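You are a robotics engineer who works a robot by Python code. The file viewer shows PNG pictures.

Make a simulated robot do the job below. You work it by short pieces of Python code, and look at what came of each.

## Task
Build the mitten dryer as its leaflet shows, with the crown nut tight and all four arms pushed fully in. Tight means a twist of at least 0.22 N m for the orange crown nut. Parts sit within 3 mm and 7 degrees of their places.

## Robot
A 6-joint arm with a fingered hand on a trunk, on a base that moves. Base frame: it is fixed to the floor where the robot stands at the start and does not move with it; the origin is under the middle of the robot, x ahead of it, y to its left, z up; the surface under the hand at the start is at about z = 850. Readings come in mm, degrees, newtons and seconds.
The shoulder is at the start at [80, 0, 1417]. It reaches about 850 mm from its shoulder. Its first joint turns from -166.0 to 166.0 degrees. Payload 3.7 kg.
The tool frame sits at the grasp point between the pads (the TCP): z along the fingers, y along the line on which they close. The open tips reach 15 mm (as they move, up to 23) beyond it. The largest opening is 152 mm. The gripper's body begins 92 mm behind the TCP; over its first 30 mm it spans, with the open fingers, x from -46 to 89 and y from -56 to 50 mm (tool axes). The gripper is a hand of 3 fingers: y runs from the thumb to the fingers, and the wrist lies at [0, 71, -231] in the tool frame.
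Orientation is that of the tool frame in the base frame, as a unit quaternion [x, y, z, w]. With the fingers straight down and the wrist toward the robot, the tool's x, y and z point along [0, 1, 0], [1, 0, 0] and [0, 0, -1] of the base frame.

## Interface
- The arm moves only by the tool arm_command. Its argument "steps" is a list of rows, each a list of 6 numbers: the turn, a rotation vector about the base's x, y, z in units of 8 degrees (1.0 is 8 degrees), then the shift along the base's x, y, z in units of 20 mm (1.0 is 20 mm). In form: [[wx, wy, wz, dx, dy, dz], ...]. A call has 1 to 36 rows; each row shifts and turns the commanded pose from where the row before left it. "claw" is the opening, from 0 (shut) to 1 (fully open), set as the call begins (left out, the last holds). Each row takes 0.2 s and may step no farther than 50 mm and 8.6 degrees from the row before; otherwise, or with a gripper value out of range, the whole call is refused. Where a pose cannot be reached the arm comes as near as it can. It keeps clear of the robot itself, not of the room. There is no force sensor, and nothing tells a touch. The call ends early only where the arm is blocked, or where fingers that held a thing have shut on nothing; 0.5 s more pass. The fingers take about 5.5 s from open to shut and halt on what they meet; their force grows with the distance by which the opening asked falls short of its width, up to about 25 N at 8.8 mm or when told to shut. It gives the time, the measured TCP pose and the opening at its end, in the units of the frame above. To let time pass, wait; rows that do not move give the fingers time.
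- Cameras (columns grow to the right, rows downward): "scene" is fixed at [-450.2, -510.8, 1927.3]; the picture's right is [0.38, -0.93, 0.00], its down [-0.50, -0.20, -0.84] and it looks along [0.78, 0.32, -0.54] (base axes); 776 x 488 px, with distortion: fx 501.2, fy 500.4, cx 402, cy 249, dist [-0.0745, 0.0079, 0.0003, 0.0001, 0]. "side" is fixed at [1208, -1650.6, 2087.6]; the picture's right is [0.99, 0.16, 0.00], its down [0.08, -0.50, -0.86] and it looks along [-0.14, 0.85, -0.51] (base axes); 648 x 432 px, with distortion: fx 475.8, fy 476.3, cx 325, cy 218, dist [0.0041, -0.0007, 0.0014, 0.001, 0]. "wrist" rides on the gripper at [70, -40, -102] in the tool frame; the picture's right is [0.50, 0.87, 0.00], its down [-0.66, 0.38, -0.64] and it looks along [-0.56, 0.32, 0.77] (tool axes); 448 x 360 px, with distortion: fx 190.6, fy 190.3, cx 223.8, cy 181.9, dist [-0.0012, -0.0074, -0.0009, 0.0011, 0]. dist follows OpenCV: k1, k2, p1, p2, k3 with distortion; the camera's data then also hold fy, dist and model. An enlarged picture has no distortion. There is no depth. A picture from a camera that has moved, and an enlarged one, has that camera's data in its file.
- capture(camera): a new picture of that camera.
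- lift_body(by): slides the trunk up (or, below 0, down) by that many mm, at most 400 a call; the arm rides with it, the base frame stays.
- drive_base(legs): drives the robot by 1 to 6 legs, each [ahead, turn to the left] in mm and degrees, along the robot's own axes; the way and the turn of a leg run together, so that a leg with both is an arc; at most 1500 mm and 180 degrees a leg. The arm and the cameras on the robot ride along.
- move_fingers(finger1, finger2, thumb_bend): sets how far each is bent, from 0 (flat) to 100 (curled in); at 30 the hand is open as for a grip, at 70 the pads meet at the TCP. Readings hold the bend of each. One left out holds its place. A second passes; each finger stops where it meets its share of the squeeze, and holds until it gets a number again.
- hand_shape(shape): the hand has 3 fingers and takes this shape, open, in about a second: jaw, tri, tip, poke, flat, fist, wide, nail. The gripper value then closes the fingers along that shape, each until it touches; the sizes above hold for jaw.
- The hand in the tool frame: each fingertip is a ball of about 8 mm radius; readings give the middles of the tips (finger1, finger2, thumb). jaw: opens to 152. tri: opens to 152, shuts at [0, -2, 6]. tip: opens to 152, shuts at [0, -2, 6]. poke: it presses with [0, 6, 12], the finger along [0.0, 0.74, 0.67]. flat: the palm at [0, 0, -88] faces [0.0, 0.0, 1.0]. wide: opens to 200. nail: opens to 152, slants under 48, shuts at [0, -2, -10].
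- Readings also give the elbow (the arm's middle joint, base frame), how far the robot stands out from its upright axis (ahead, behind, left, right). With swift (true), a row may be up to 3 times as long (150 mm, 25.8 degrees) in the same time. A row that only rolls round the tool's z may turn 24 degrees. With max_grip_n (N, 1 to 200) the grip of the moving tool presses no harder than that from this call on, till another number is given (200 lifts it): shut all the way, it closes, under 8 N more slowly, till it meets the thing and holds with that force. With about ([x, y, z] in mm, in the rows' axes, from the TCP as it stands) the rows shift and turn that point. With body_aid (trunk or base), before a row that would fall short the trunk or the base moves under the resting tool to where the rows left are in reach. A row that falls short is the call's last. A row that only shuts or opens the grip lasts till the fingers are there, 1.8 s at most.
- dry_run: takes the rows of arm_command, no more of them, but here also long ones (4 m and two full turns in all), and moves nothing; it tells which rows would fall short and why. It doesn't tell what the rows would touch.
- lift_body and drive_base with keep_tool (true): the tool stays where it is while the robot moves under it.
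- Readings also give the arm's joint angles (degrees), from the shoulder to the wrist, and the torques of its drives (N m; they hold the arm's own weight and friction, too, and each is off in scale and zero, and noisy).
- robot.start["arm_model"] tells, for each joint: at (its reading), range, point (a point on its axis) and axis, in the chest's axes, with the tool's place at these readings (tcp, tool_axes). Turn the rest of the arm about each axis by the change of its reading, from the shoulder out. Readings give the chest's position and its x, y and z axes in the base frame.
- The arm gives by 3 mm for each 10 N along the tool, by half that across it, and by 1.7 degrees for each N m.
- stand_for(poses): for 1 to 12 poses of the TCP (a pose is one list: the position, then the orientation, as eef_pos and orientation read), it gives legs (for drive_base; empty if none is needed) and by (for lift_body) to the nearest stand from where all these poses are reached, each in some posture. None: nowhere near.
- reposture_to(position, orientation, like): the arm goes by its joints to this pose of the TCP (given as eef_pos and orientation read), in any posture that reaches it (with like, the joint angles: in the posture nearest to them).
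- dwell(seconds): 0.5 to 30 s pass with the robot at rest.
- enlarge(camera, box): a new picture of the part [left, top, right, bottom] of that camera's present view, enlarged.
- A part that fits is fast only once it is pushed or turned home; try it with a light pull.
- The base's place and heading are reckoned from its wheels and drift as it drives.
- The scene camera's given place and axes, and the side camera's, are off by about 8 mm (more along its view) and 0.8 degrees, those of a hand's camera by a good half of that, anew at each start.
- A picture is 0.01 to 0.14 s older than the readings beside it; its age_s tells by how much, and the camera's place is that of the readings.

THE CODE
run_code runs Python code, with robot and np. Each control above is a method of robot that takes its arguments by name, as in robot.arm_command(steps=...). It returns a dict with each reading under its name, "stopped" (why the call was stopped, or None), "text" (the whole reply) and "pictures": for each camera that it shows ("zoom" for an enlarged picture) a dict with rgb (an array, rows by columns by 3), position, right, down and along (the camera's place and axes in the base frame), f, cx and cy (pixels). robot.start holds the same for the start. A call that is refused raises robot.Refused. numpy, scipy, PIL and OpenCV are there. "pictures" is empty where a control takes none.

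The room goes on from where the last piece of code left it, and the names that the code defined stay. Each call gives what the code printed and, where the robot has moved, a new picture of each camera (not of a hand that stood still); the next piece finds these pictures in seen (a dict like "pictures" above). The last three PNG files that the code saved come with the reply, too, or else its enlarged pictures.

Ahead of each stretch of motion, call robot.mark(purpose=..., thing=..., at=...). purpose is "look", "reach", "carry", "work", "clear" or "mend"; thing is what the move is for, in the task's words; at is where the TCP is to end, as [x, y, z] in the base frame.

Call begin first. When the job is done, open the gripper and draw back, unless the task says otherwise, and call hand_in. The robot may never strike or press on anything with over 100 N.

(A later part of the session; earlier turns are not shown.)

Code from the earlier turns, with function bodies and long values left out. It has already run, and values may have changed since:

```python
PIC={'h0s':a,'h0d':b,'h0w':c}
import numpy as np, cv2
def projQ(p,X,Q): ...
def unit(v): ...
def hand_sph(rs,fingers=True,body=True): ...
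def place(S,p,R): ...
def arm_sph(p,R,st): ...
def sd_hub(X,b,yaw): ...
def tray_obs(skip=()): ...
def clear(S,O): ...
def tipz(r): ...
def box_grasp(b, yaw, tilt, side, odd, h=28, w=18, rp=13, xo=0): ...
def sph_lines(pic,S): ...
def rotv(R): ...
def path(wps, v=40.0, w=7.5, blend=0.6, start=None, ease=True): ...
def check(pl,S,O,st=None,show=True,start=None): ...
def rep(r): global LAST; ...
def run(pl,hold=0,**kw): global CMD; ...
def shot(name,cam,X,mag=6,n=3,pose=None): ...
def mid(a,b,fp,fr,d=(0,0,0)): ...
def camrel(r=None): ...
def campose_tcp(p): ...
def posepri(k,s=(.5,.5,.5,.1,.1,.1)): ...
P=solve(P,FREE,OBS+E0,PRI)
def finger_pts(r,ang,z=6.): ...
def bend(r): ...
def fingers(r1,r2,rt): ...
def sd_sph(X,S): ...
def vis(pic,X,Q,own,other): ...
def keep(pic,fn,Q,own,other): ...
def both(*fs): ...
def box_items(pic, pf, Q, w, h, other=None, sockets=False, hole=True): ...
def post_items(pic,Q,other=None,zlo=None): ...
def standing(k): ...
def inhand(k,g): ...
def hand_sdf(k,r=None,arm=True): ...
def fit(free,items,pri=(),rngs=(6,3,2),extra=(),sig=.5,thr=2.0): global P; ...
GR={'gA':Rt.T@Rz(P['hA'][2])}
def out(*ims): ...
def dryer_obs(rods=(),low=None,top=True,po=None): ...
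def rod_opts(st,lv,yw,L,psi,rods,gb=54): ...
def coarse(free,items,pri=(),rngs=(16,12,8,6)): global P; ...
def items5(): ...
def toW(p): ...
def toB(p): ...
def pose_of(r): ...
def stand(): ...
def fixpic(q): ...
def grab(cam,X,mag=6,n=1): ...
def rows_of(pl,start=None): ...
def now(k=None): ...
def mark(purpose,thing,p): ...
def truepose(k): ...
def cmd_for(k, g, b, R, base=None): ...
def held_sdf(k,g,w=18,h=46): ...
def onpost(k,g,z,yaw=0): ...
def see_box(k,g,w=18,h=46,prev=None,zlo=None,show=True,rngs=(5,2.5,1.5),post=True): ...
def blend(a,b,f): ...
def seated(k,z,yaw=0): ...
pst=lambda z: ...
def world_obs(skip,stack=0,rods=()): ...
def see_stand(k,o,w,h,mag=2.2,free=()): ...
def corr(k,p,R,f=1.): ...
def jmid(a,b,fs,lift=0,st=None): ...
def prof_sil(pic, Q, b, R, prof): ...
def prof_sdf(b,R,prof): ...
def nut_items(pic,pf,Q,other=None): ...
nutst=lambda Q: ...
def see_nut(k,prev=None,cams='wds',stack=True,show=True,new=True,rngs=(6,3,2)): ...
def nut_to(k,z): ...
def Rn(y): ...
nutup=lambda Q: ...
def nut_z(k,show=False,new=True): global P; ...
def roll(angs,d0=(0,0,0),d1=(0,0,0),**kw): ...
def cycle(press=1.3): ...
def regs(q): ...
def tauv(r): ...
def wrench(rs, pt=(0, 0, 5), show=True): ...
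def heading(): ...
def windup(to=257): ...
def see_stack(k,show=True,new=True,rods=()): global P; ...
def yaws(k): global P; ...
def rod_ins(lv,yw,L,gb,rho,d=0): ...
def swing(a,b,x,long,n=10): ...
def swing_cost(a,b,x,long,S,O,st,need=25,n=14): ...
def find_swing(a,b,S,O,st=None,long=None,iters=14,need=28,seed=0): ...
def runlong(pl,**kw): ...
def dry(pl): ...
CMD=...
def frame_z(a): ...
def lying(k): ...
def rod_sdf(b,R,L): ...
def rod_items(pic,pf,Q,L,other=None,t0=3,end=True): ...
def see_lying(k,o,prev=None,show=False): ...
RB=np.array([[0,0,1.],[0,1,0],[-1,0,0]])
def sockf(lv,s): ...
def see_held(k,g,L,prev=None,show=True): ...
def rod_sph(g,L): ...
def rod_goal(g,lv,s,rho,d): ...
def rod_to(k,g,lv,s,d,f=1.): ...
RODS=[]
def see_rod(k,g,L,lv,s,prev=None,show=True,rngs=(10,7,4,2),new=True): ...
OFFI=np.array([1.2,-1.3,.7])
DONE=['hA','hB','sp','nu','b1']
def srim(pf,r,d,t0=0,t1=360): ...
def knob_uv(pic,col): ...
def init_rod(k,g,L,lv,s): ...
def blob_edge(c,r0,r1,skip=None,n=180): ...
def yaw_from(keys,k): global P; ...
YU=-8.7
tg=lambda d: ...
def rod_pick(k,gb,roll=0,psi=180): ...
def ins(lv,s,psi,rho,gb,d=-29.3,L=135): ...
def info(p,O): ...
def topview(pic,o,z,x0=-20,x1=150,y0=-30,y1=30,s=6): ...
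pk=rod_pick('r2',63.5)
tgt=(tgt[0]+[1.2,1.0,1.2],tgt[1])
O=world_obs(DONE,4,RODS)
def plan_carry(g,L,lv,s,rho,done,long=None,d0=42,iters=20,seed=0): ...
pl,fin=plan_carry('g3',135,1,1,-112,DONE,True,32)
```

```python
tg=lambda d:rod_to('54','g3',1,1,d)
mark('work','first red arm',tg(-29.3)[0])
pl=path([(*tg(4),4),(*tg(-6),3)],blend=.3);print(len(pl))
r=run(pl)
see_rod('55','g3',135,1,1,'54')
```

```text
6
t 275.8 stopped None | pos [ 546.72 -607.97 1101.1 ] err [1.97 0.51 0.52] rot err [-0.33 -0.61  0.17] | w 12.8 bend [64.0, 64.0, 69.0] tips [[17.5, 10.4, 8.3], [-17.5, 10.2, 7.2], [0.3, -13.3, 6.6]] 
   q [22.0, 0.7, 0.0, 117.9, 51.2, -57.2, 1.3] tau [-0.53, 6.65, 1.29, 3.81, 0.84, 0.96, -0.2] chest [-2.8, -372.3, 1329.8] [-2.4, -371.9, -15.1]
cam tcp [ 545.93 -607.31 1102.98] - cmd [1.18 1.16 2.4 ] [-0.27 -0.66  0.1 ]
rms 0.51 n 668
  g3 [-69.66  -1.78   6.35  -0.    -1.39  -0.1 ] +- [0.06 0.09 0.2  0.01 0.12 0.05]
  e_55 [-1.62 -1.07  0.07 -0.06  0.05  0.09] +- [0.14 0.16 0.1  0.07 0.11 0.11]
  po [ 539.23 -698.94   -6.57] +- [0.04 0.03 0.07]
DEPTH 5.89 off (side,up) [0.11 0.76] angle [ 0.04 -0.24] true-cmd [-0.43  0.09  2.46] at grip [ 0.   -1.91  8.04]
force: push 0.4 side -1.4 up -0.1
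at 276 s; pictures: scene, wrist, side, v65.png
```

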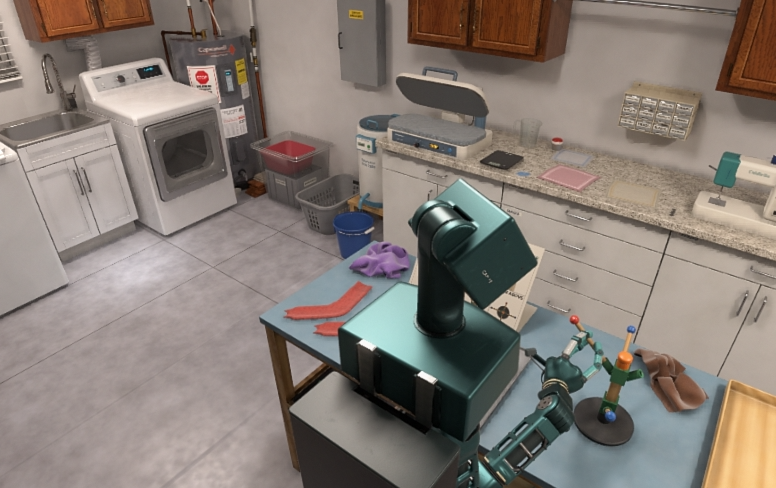

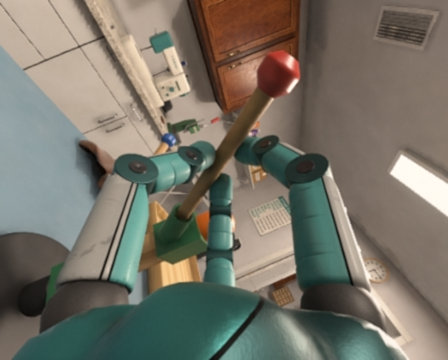

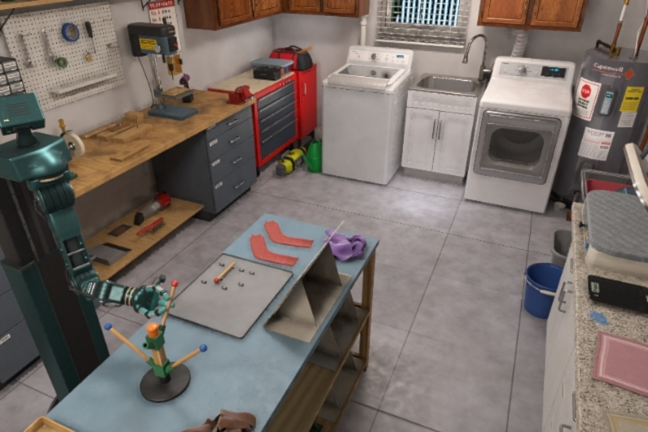

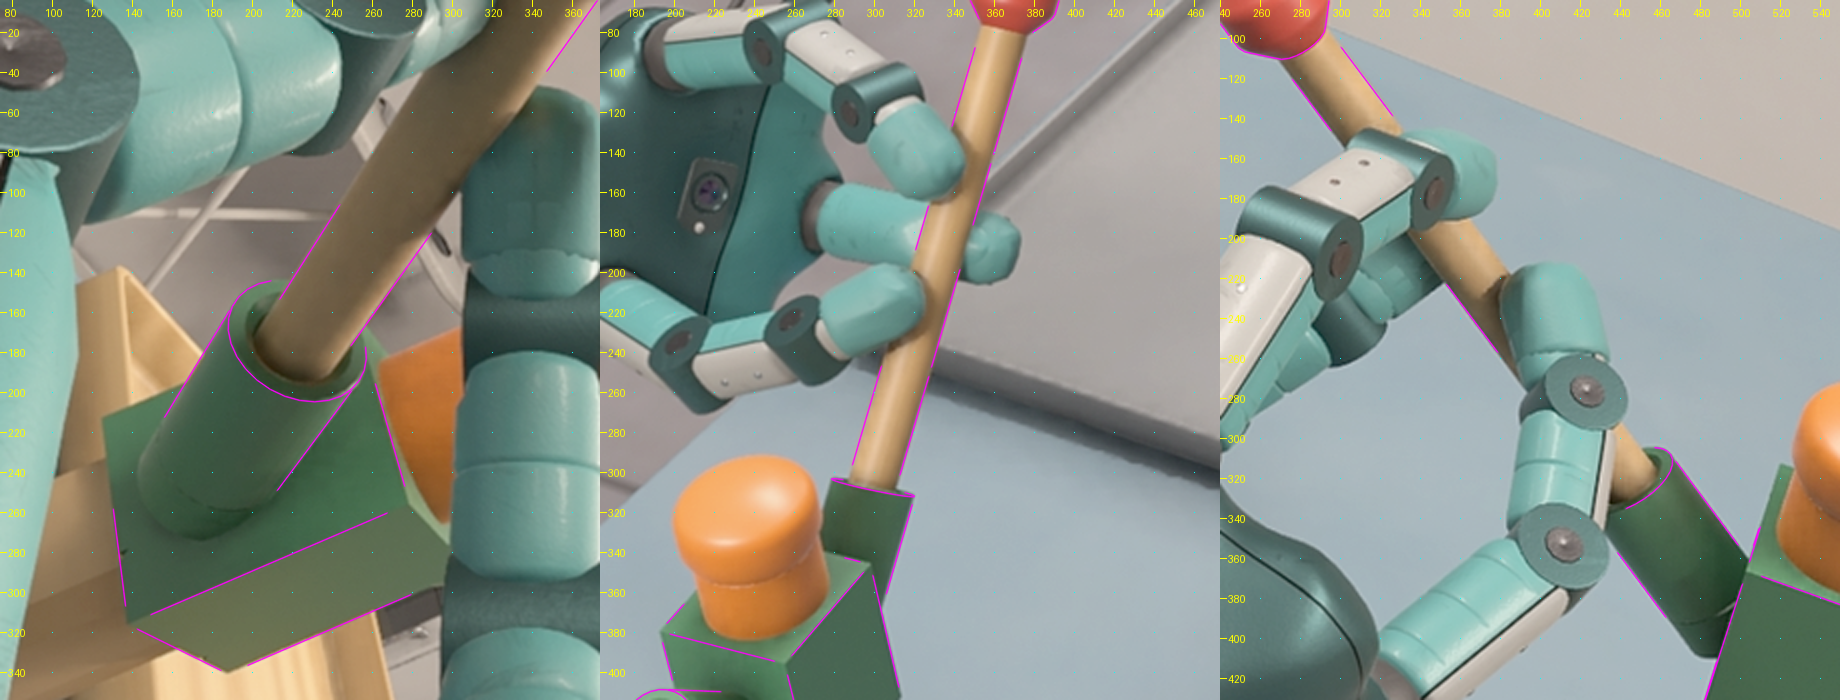

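```python
tg=lambda d:rod_to('55','g3',1,1,d)
pl=path([(*tg(-22),7),(*tg(-31.8),4)],blend=.3)
r=run(pl)
see_rod('56','g3',135,1,1,'55')
```

```text
t 277.5 stopped None | pos [ 542.76 -624.67 1085.4 ] err [0.5  1.6  3.46] rot err [-0.3  -0.61  0.12] | w 14.6 bend [64.0, 64.0, 69.0] tips [[17.4, 10.2, 6.7], [-15.9, 8.3, 5.6], [0.0, -14.2, 8.7]] 
   q [24.9, 1.3, 0.0, 113.3, 55.6, -57.1, -4.1] tau [0.63, 6.51, 0.46, 2.97, 0.41, 0.63, 0.27] chest [-3.9, -371.4, 1329.4] [-2.4, -371.9, -15.1]
cam tcp [ 543.18 -624.94 1087.27] - cmd [0.93 1.34 5.33] [-0.19 -0.59  0.23]
rms 0.55 n 637
  g3 [-69.05  -2.32   6.09  -0.    -1.18  -0.03] +- [0.06 0.1  0.17 0.01 0.12 0.06]
  e_56 [-1.27 -0.18 -1.51 -0.11  0.    0.17] +- [0.13 0.14 0.08 0.08 0.11 0.11]
  po [ 539.2  -698.9    -6.34] +- [0.04 0.03 0.07]
DEPTH 29.49 off (side,up) [-0.18 -0.43] angle [0.18 0.02] true-cmd [-0.34  1.15  3.82] at grip [ 0.   -2.35  7.51]
force: push 3.5 side -2.2 up 1.0
at 277 s; pictures: scene, wrist, side, v66.png
```

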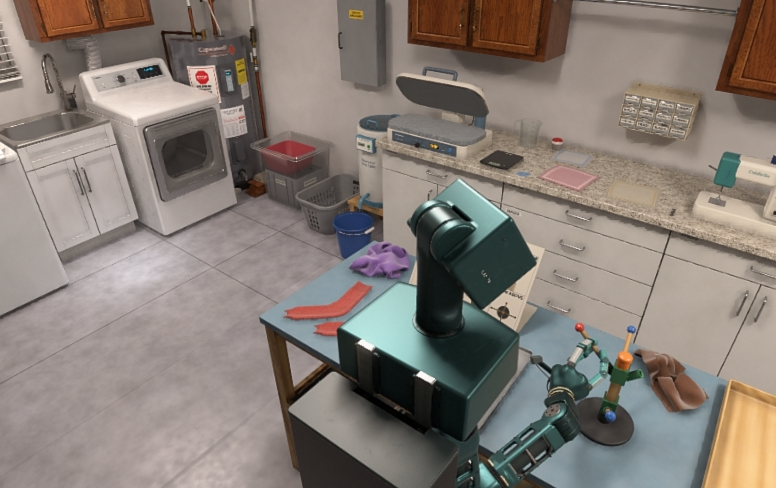

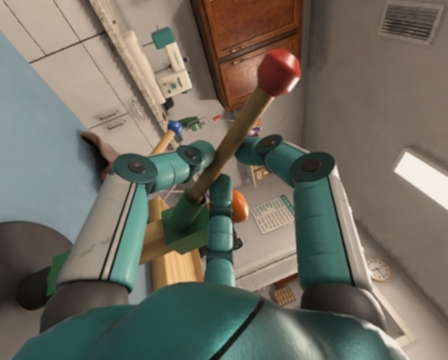

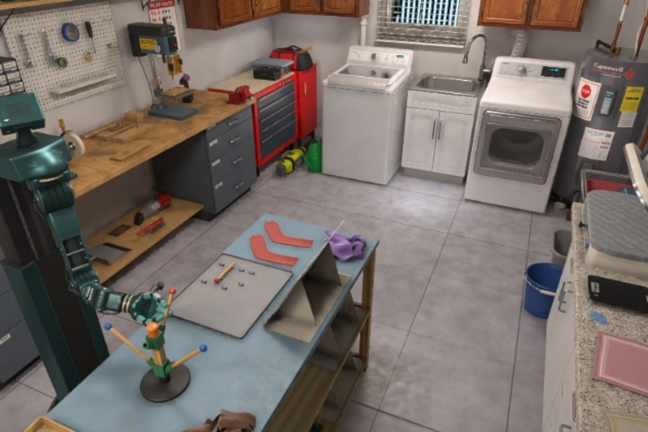

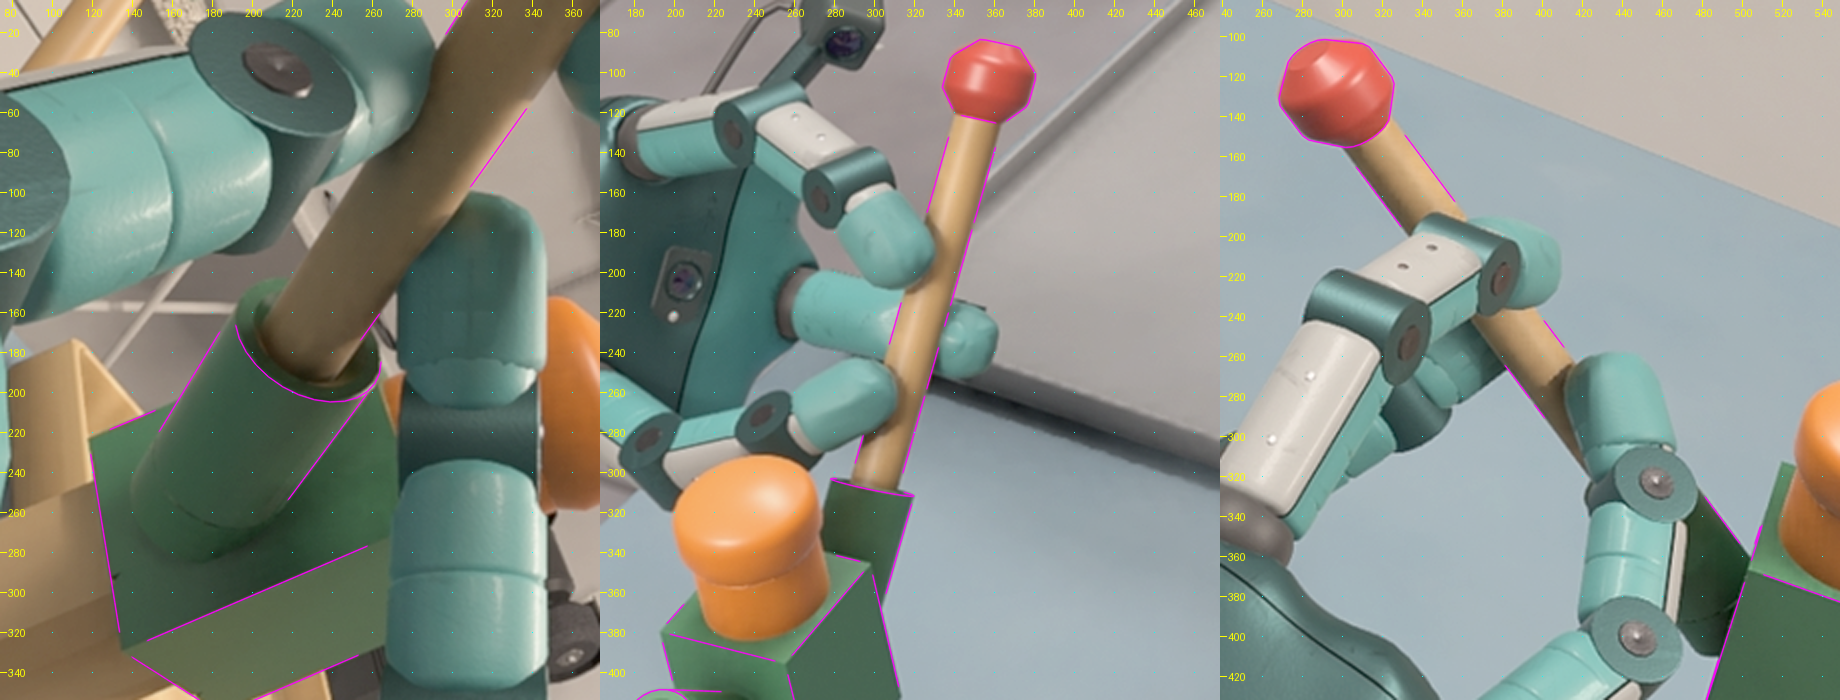

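```python
if len(RODS)<3: RODS.append((1,YU+90,135))
m,a=sockf(1,1)(P)
O=world_obs(DONE,4,RODS);S=hand_sph([28,28,28])
pk=rod_pick('r1',63);pre=(pk[0]+[0,0,40]-[3.,.8,3.3],pk[1])
rel=[(CMD[0]+a*d,CMD[1]) for d in (.7,1.8,3.)]
back=(rel[-1][0]-CMD[1][:,2]*28+CMD[1][:,1]*4+a*12,CMD[1])
W=find_swing(back,pre,S,O,iters=20,long=True)
pl=path([(*back,16)]+W,v=42,w=8.4,blend=.5,start=rel[-1]);print(len(pl))
check(pl,S,O,start=rel[-1]);dry(rel+pl)
print({n:clear(place(S,rel[0][0]+[-.4,0,2.4],CMD[1]),{n:v})[0] for n,v in O.items() if n.startswith(('rod','h1','nut'))})
```

```text
long True cost 38.9 [-2.  2. -2. -3.  1.  2. -0.  4. -1. -2. -0.  2.]
29
[ 537. -621. 1085.] margin 32 [ 25.   0. 115.  55. -58.  -3.] (-0.5, 'rod81') (69.5, 'top')
[ 526. -613. 1086.] margin 30 [ 25.  -2. 117.  55. -58.  -3.] (4.1, 'rod81') (68.3, 'top')
[ 518. -600. 1085.] margin 29 [ 26.  -3. 118.  56. -59.  -8.] (13.0, 'rod81') (67.7, 'top')
[ 518. -583. 1079.] margin 31 [ 27.  -4. 116.  60. -61. -18.] (18.8, 'rod81') (67.6, 'top')
[ 518. -565. 1072.] margin 33 [ 27.  -4. 114.  62. -64. -29.] (24.1, 'rod81') (67.6, 'top')
[ 519. -547. 1065.] margin 35 [ 28.  -3. 112.  63. -67. -38.] (33.4, 'rod81') (67.8, 'top')
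[ 519. -529. 1058.] margin 37 [ 28.  -2. 110.  64. -70. -47.] (43.3, 'rod81') (68.1, 'top')
[ 520. -511. 1052.] margin 38 [ 28.  -1. 109.  63. -72. -55.] (52.8, 'rod81') (68.5, 'top')
[ 520. -493. 1045.] margin 39 [ 27.   0. 108.  62. -75. -62.] (63.8, 'rod172') (69.2, 'top')
[ 521. -475. 1038.] margin 38 [ 26.   1. 107.  60. -77. -68.] (59.3, 'rod172') (63.6, 'rod172')
[ 521. -456. 1031.] margin 36 [ 24.   3. 107.  58. -79. -74.] (55.0, 'rod172') (58.2, 'rod172')
[ 522. -438. 1024.] margin 34 [ 22.   4. 107.  55. -81. -79.] (52.6, 'rod172') (55.6, 'rod172')
[ 523. -419. 1017.] margin 33 [ 20.   5. 107.  51. -82. -84.] (52.6, 'rod172') (57.2, 'rod172')
[ 524. -401. 1010.] margin 31 [ 17.   6. 108.  48. -84. -88.] (56.0, 'rod172') (64.5, 'rod172')
[ 524. -382. 1003.] margin 30 [ 14.   8. 109.  43. -85. -92.] (62.5, 'top') (77.0, 'top')
[ 525. -363.  996.] margin 28 [ 10.   9. 110.  39. -87. -95.] (63.1, 'top') (79.0, 'top')
[ 526. -344.  989.] margin 27 [  6.  11. 111.  34. -88. -99.] (65.6, 'top') (81.3, 'top')
[ 527. -325.  982.] margin 26 [   1.   12.  111.   29.  -89. -102.] (69.9, 'top') (84.1, 'top')
[ 528. -306.  975.] margin 24 [  -3.   14.  111.   23.  -91. -105.] (75.8, 'top') (87.2, 'top')
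[ 529. -287.  968.] margin 23 [  -9.   15.  111.   18.  -92. -109.] (82.9, 'top') (90.9, 'top')
[ 530. -268.  961.] margin 22 [ -14.   17.  110.   12.  -93. -112.] (80.2, 'top') (95.1, 'top')
[ 531. -249.  954.] margin 22 [ -19.   19.  109.    6.  -93. -116.] (74.8, 'top') (100.1, 'top')
[ 531. -230.  947.] margin 22 [ -25.   21.  106.   -0.  -93. -119.] (61.6, 'r1') (105.6, 'top')
[ 532. -211.  940.] margin 22 [ -30.   24.  103.   -6.  -93. -123.] (48.6, 'r1') (111.8, 'top')
[ 533. -191.  933.] margin 23 [ -35.   26.   99.  -12.  -92. -127.] (37.6, 'r1') (119.0, 'top')
[ 534. -172.  927.] margin 24 [ -40.   28.   94.  -17.  -91. -130.] (30.5, 'r1') (126.9, 'top')
[ 535. -153.  920.] margin 26 [ -45.   31.   88.  -23.  -89. -133.] (28.7, 'r1') (136.2, 'top')
[ 536. -136.  914.] margin 28 [ -49.   34.   82.  -28.  -87. -135.] (27.9, 'r1') (145.8, 'top')
[ 536. -129.  911.] margin 29 [ -51.   35.   79.  -30.  -86. -135.] (26.6, 'r1') (150.4, 'top')
rows 29 min margin 22 hand (-0.5, 'rod81') arm (55.6, 'rod172') max dq 11
every row is in reach
{'h1': 3.0, 'nut': 12.7, 'rod172': 49.5, 'rod352': 124.4, 'rod81': 0.5}
at 277 s; pictures: scene, wrist, side
```

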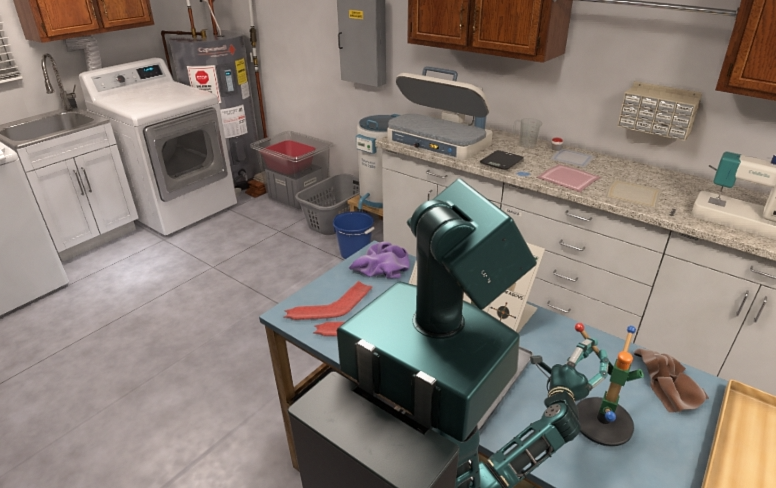

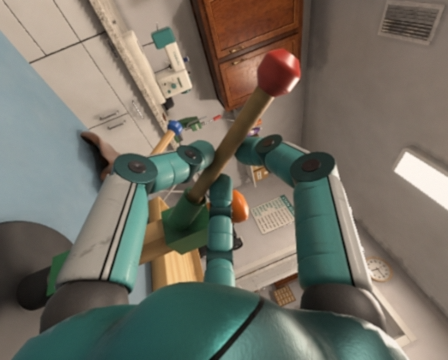

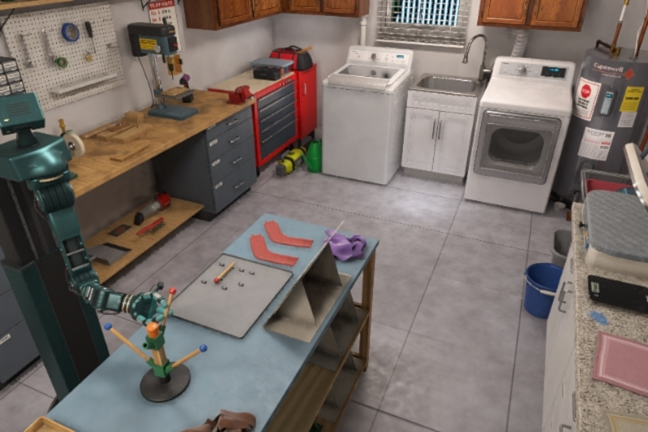

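```python
rel=[(CMD[0]+a*d+CMD[1][:,1]*y,CMD[1]) for d,y in ((.5,0),(1.3,.8),(2.,2.),(2.2,3.))]
back=(rel[-1][0]-CMD[1][:,2]*38+CMD[1][:,1]*3+a*8,CMD[1])
W=find_swing(back,pre,S,O,iters=20,long=True)
pl=path([(*back,16)]+W,v=42,w=8.4,blend=.5,start=rel[-1]);print(len(pl),[clear(place(S,*x),O)[0] for x in rel+pl])
check(pl,S,O,show=False,start=rel[-1]);assert dry(rel+pl)
mark('clear','first red arm',back[0])
r=run(rel,claw=0.26)
assert r['stopped'] is None
mark('reach','second red arm',pk[0])
r=run(pl)
see_lying('57','r1',show=True)
```

```text
long True cost 38.9 [ 1. -1.  1. -1.  1.  1.  0. 11. -4. -4. -0.  3.]
30 [-1.2, -0.4, 0.8, 1.8, 3.8, 13.3, 24.7, 29.1, 33.4, 41.6, 50.8, 59.3, 69.9, 66.7, 61.7, 57.0, 54.4, 56.2, 60.2, 60.8, 63.4, 67.7, 73.5, 80.6, 85.0, 79.9, 74.6, 60.8, 48.1, 37.4, 30.4, 29.0, 27.8, 26.6]
rows 30 min margin 22 hand (2.3, 'rod81') arm (57.4, 'rod172') max dq 11
every row is in reach
t 278.8 stopped None | pos [ 540.56 -627.08 1088.3 ] err [-0.52 -0.56  2.84] rot err [-0.13 -0.45  0.18] | w 43.3 bend [59.0, 59.0, 59.0] tips [[26.0, 15.2, 5.8], [-25.9, 15.1, 5.9], [0.0, -28.8, 6.8]] 
   q [25.3, 1.3, 0.0, 114.0, 55.4, -57.7, -3.5] tau [-0.76, 7.11, 0.71, 3.98, 1.09, 0.84, -0.14] chest [-2.2, -373.1, 1330.1] [-2.4, -371.9, -15.1]
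t 285.9 stopped None | pos [ 535.31 -129.49  913.7 ] err [-0.57 -0.71  2.58] rot err [-0.4   0.7  -0.23] | w 40.2 bend [59.0, 59.0, 60.0] tips [[25.6, 13.7, 5.2], [-24.3, 14.1, 5.7], [-0.1, -28.1, 6.7]] 
   q [-50.5, 35.3, 0.0, 78.2, -29.6, -86.6, -135.3] tau [-0.49, 13.88, 0.58, 3.92, -0.18, 0.59, 0.0] chest [-2.2, -372.9, 1330.1] [-2.4, -371.9, -15.1]
cam tcp [ 537.47 -129.27  912.79] - cmd [ 1.6  -0.49  1.67] [-0.4   0.61 -0.18]
rms 0.43 n 213
  e_57 [ 2.06  0.17  0.89  0.01 -0.01 -0.34] +- [0.1  0.12 0.19 0.1  0.1  0.04]
true-cmd [ 3.66 -0.32  2.56] [-0.39  0.6  -0.52]
rod in tool [-0.43 -2.27 45.85] dir [-1.    0.01 -0.01] from knob 62.06561866298504
at 286 s; pictures: scene, wrist, side, v67.png
```

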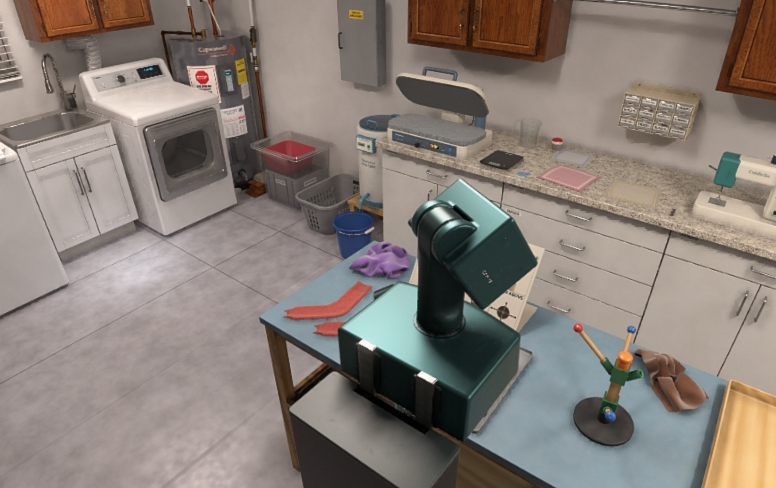

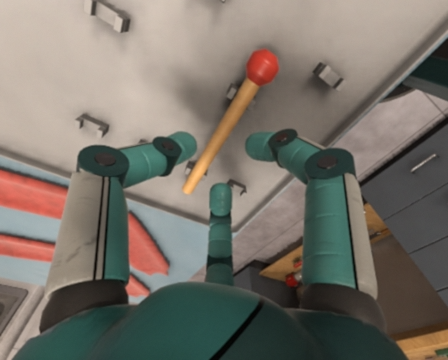

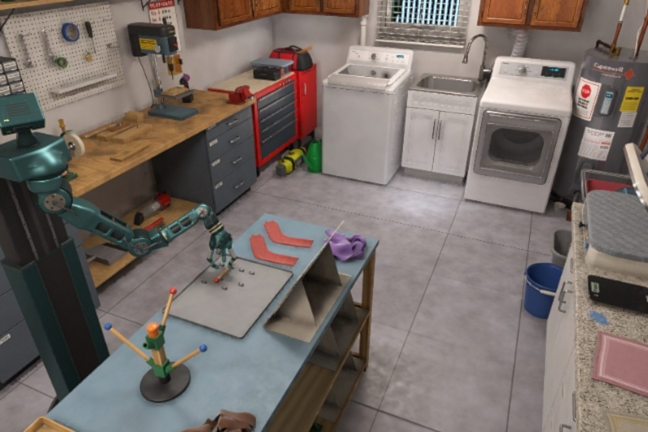

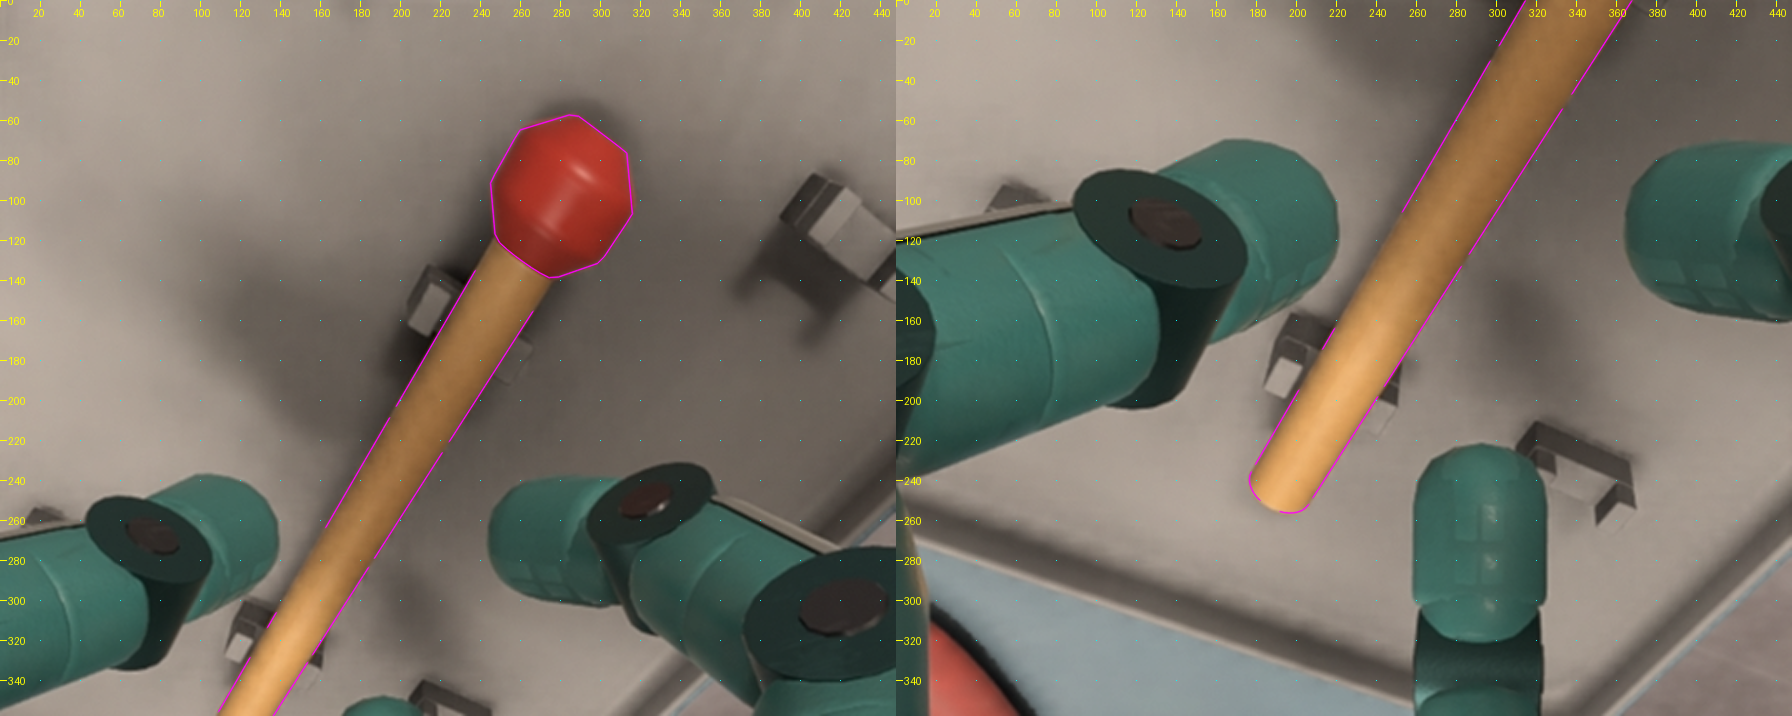

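```python
tgt=corr('57',*pk);tgt=(tgt[0]+[.3,.5,-.2],tgt[1])
r=run(path([tgt],v=10))
c_=see_lying('58','r1','57')
if abs(c_[1]+2.6)<2 and 4.6<c_[2]<7.6:
    gb_=(truepose('58')[0]-P['r1'])@unit(P['er1']-P['r1'])
    r=fingers(17,17,9.5)
    GR['g4']=RB;P['g4']=np.array([-(135-gb_),-1.8,c_[2]-.6,0,0,0.])
    see_held('59','g4',135,'58');DONE.append('r1')
```

```text
t 287.5 stopped None | pos [ 536.7  -126.69  872.2 ] err [1.18 0.46 0.53] rot err [-0.33  0.67 -0.18] | w 40.2 bend [59.0, 59.0, 60.0] tips [[25.6, 13.7, 5.2], [-24.3, 14.1, 5.7], [-0.1, -28.1, 6.7]] 
   q [-50.9, 33.4, 0.0, 72.7, -30.1, -79.7, -131.5] tau [0.49, 13.79, 0.84, 3.43, -0.27, 0.42, -0.02] chest [-2.3, -372.8, 1330.1] [-2.4, -371.9, -15.1]
cam tcp [ 534.35 -127.11  872.76] - cmd [-1.17  0.04  1.09] [-0.53  0.7  -0.01]
rms 0.46 n 219
  e_58 [ 4.19  0.26  0.15  0.08 -0.02 -0.36] +- [0.05 0.08 0.16 0.11 0.1  0.05]
true-cmd [3.03 0.3  1.24] [-0.45  0.68 -0.37]
rod in tool [-0.02 -3.42  5.09] dir [-1.  0. -0.] from knob 64.00603413895901
t 288.8 stopped None | pos [ 536.6  -126.49  872.1 ] err [1.08 0.66 0.43] rot err [-0.33  0.67 -0.18] | w 5.6 bend [65.0, 66.0, 71.0] tips [[15.2, 7.6, 6.7], [-15.5, 7.8, 6.2], [-0.1, -6.3, 5.8]] 
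   q [-50.9, 33.4, 0.0, 72.7, -30.1, -79.6, -131.5] tau [-0.2, 13.75, 1.23, 3.59, -0.2, 0.41, -0.02] chest [-2.3, -372.7, 1330.1] [-2.4, -371.9, -15.1]
cam tcp [ 534.49 -126.95  872.6 ] - cmd [-1.03  0.2   0.93] [-0.5   0.67 -0.  ]
rms 1.28 n 41
  g4 [-69.98  -0.59   7.73   0.     1.41  -1.78] +- [0.12 0.47 1.44 0.01 0.75 0.23]
rod at grip [ 0.   -2.76  6.01]
at 289 s; pictures: scene, wrist, side, v68.png
```

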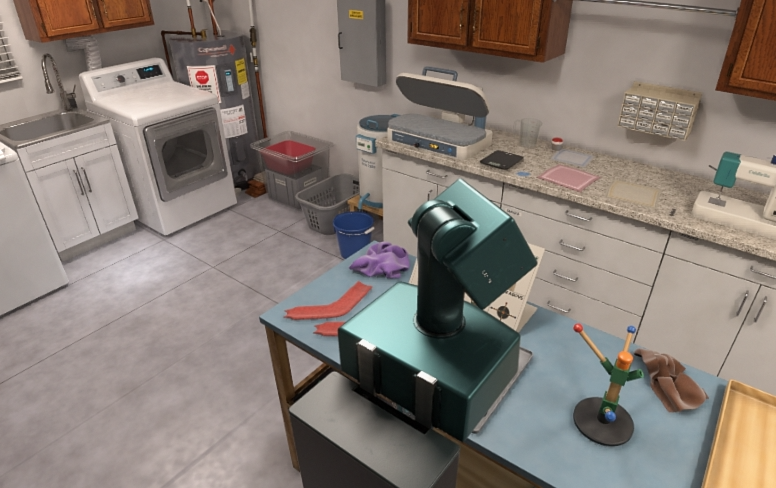

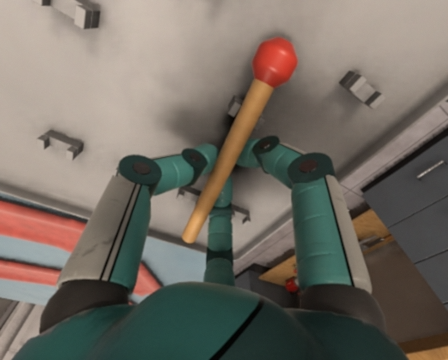

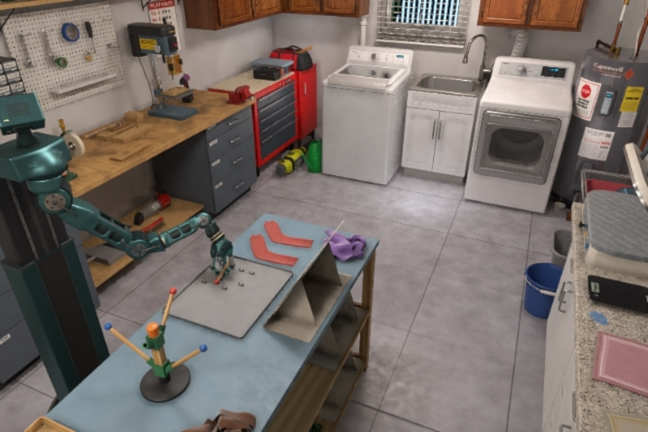

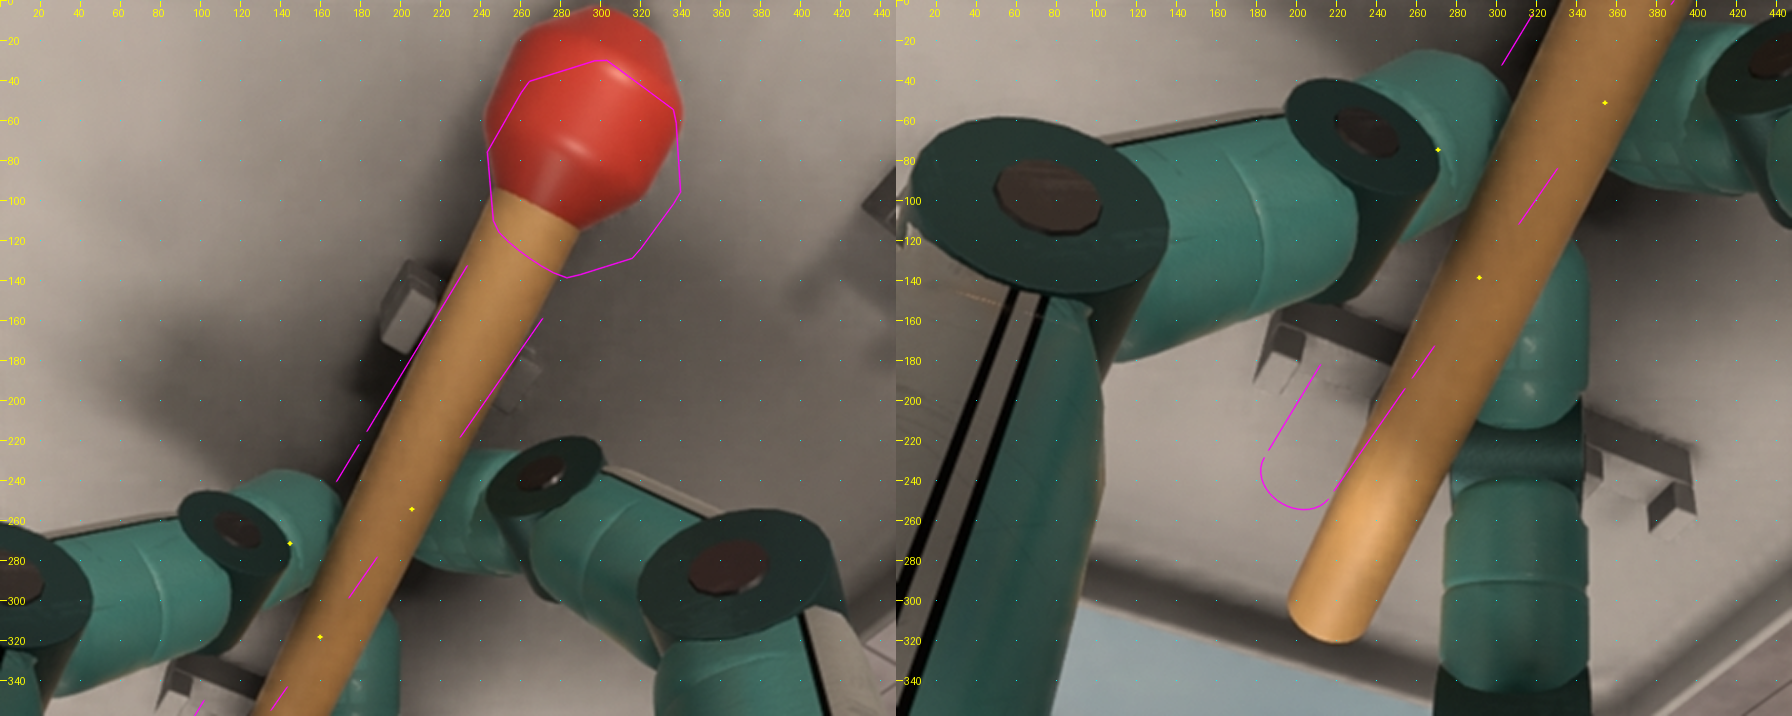

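```python
from scipy.optimize import least_squares
k='59';pf_=inhand(k,'g4')
def res(x):
    Q=dict(P);Q['g4']=np.array([x[0],x[1],x[2],0,x[3],x[4]]);b,R=pf_(Q)
    mid_=b+R[:,2]*70;t,Rt=truepose(k);mt=Rt.T@(mid_-t)
    return np.r_[projQ(PIC['wa59'],(b+R[:,2]*135)[None],Q).ravel()-[293,57],projQ(PIC['wb59'],b[None],Q).ravel()-[216,302],(mt[1]-1)/2]
s_=least_squares(res,[-70,0,-8,0,0]);print(s_.x,s_.fun)
P['g4']=np.array([*s_.x[:3],0,*s_.x[3:]])
see_held('59b','g4',135,'59')
```

```text
[-54.3    3.09 -22.63 -23.64  -1.76] [-0. -0. -0.  0. -0.]
cam tcp [ 534.41 -126.95  872.7 ] - cmd [-1.11  0.2   1.03] [-0.5   0.66 -0.  ]
rms 0.67 n 116
  g4 [-63.48   5.91 -17.62   0.   -10.68  -5.86] +- [0.15 0.07 0.13 0.01 0.3  0.09]
rod at grip [ 0.   -0.68 -5.61]
at 289 s; pictures: v69.png
```

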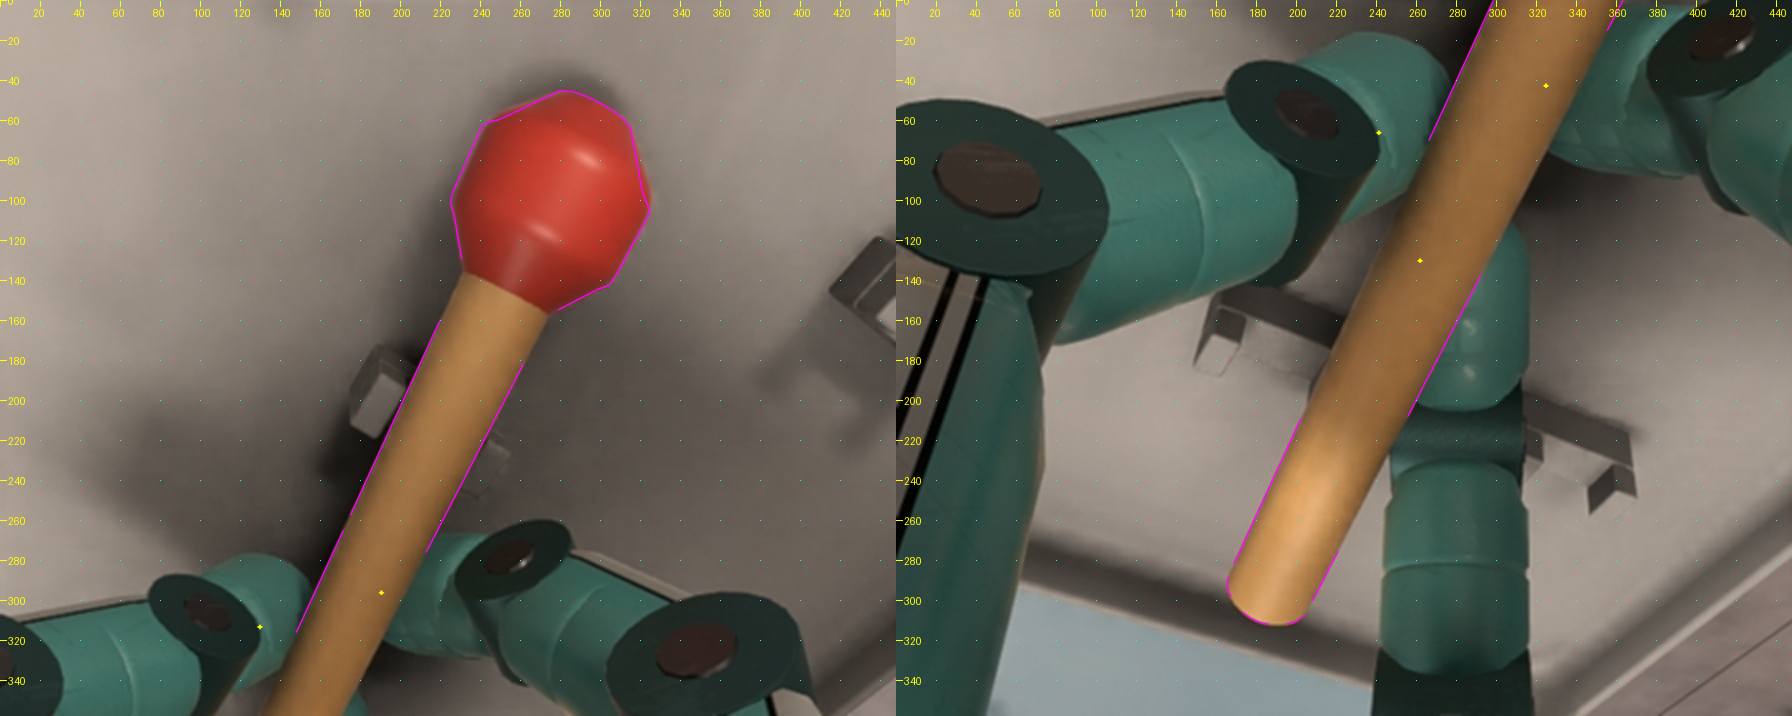

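```python
mark('mend','second red arm',CMD[0])
r=fingers(19,19,17.5)
P['g4']=np.array([-66.5,-3.4,5.1,0,0,0.])
see_held('60','g4',135,'59')
```

```text
t 290.1 stopped None | pos [ 536.8  -126.49  872.1 ] err [1.28 0.66 0.43] rot err [-0.33  0.67 -0.18] | w 17.8 bend [64.0, 64.0, 65.0] tips [[16.6, 10.1, 7.0], [-16.8, 9.9, 6.3], [-0.2, -18.3, 5.9]] 
   q [-50.9, 33.4, 0.0, 72.7, -30.1, -79.6, -131.5] tau [-0.13, 13.79, 0.8, 3.52, -0.18, 0.42, -0.02] chest [-2.2, -372.7, 1330.1] [-2.4, -371.9, -15.1]
cam tcp [ 534.51 -126.95  872.7 ] - cmd [-1.01  0.2   1.03] [-0.5   0.66 -0.  ]
rms 0.44 n 153
  g4 [-65.4   -4.16   4.72  -0.     0.24   0.04] +- [0.07 0.06 0.13 0.01 0.2  0.07]
rod at grip [ 0.   -4.12  4.45]
at 290 s; pictures: scene, wrist, side, v70.png
```

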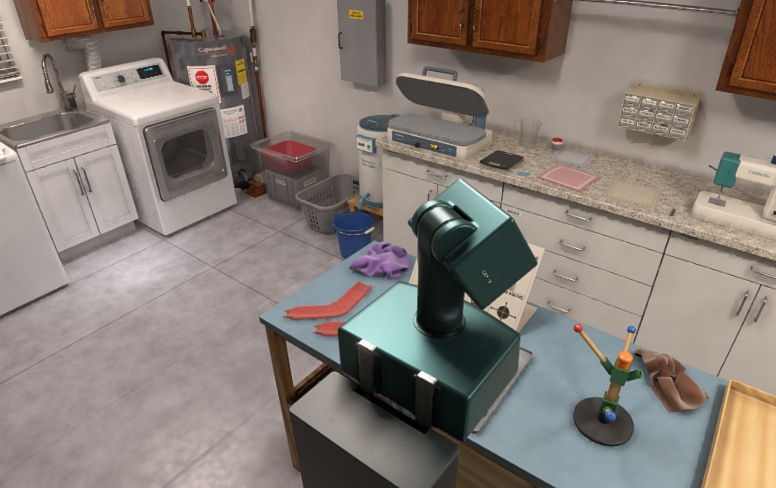

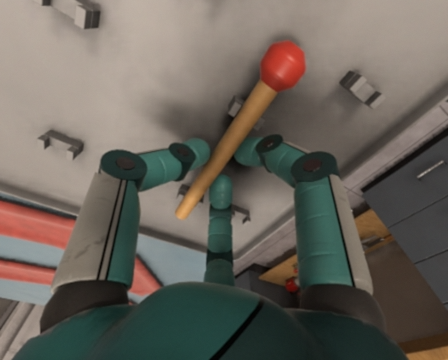

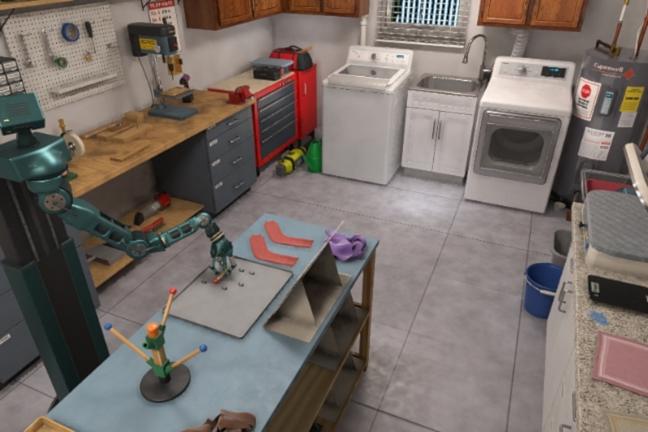

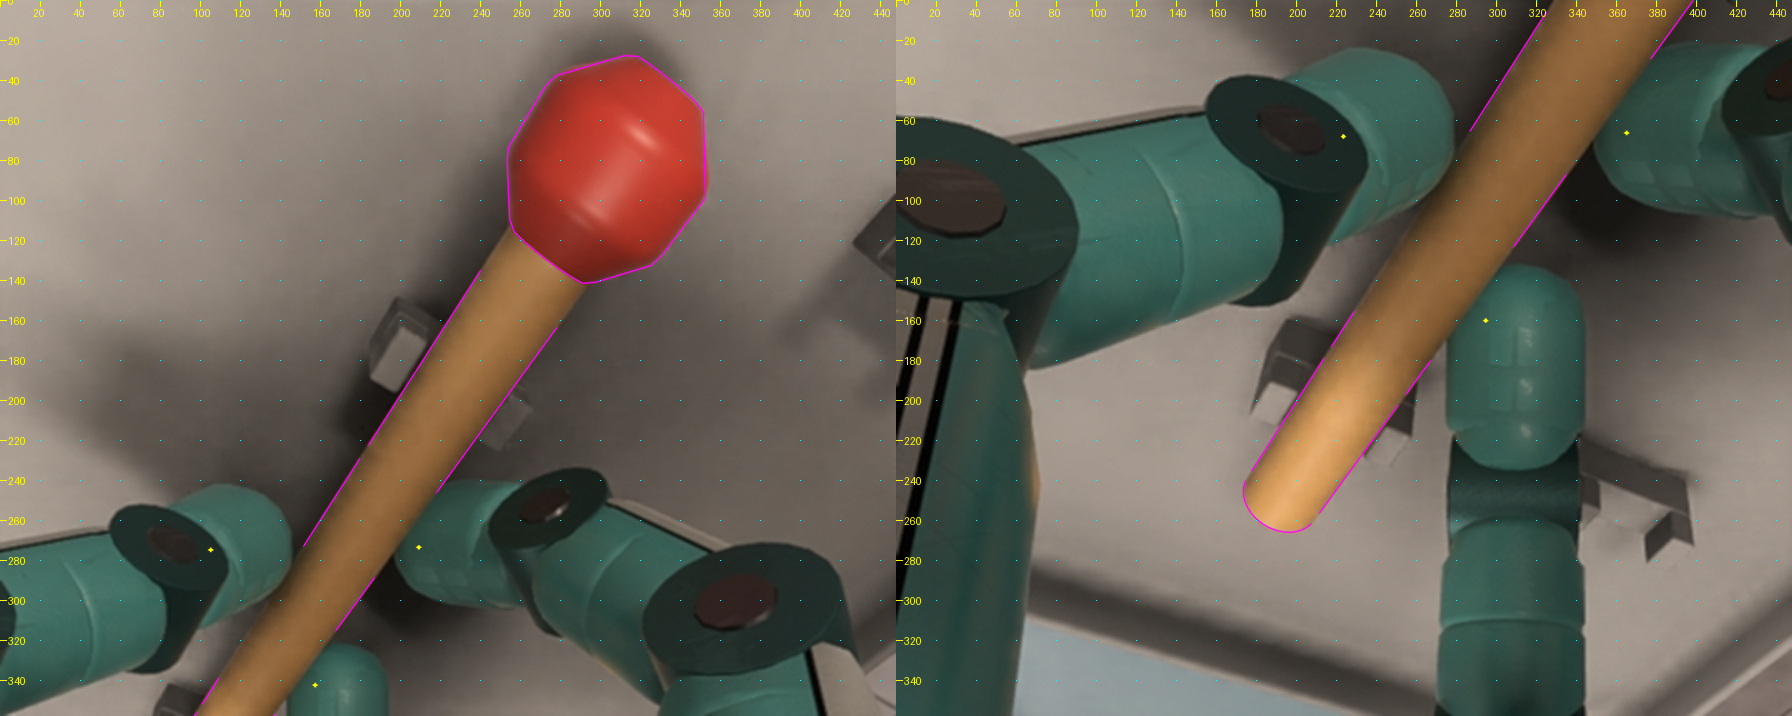

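```python
p=CMD[0]+CMD[1]@[6.5,-.8,-2.4]
mark('mend','second red arm',p)
r=run(path([(p,CMD[1])],v=4))
P['g4']=np.array([-72,-3.3,6.9,0,0,0.])
see_held('61','g4',135,'60')
```

```text
t 291.4 stopped None | pos [ 534.82 -132.89  875.4 ] err [0.12 0.77 1.37] rot err [-0.33  0.67 -0.18] | w 17.4 bend [64.0, 64.0, 65.0] tips [[17.2, 10.8, 6.8], [-16.8, 9.9, 6.3], [-0.2, -18.3, 5.9]] 
   q [-50.3, 32.8, 0.0, 74.2, -29.7, -80.2, -132.5] tau [-0.06, 14.5, 0.48, 3.55, -0.34, 0.5, -0.03] chest [-2.4, -372.7, 1330.1] [-2.4, -371.9, -15.1]
cam tcp [ 535.6  -132.08  875.18] - cmd [0.91 1.58 1.15] [-0.43  0.66 -0.14]
rms 0.69 n 135
  g4 [-70.85  -5.21   4.6   -0.    -0.19   0.83] +- [0.09 0.06 0.14 0.01 0.26 0.09]
rod at grip [ 0.   -4.18  4.84]
at 291 s; pictures: scene, wrist, side, v71.png
```

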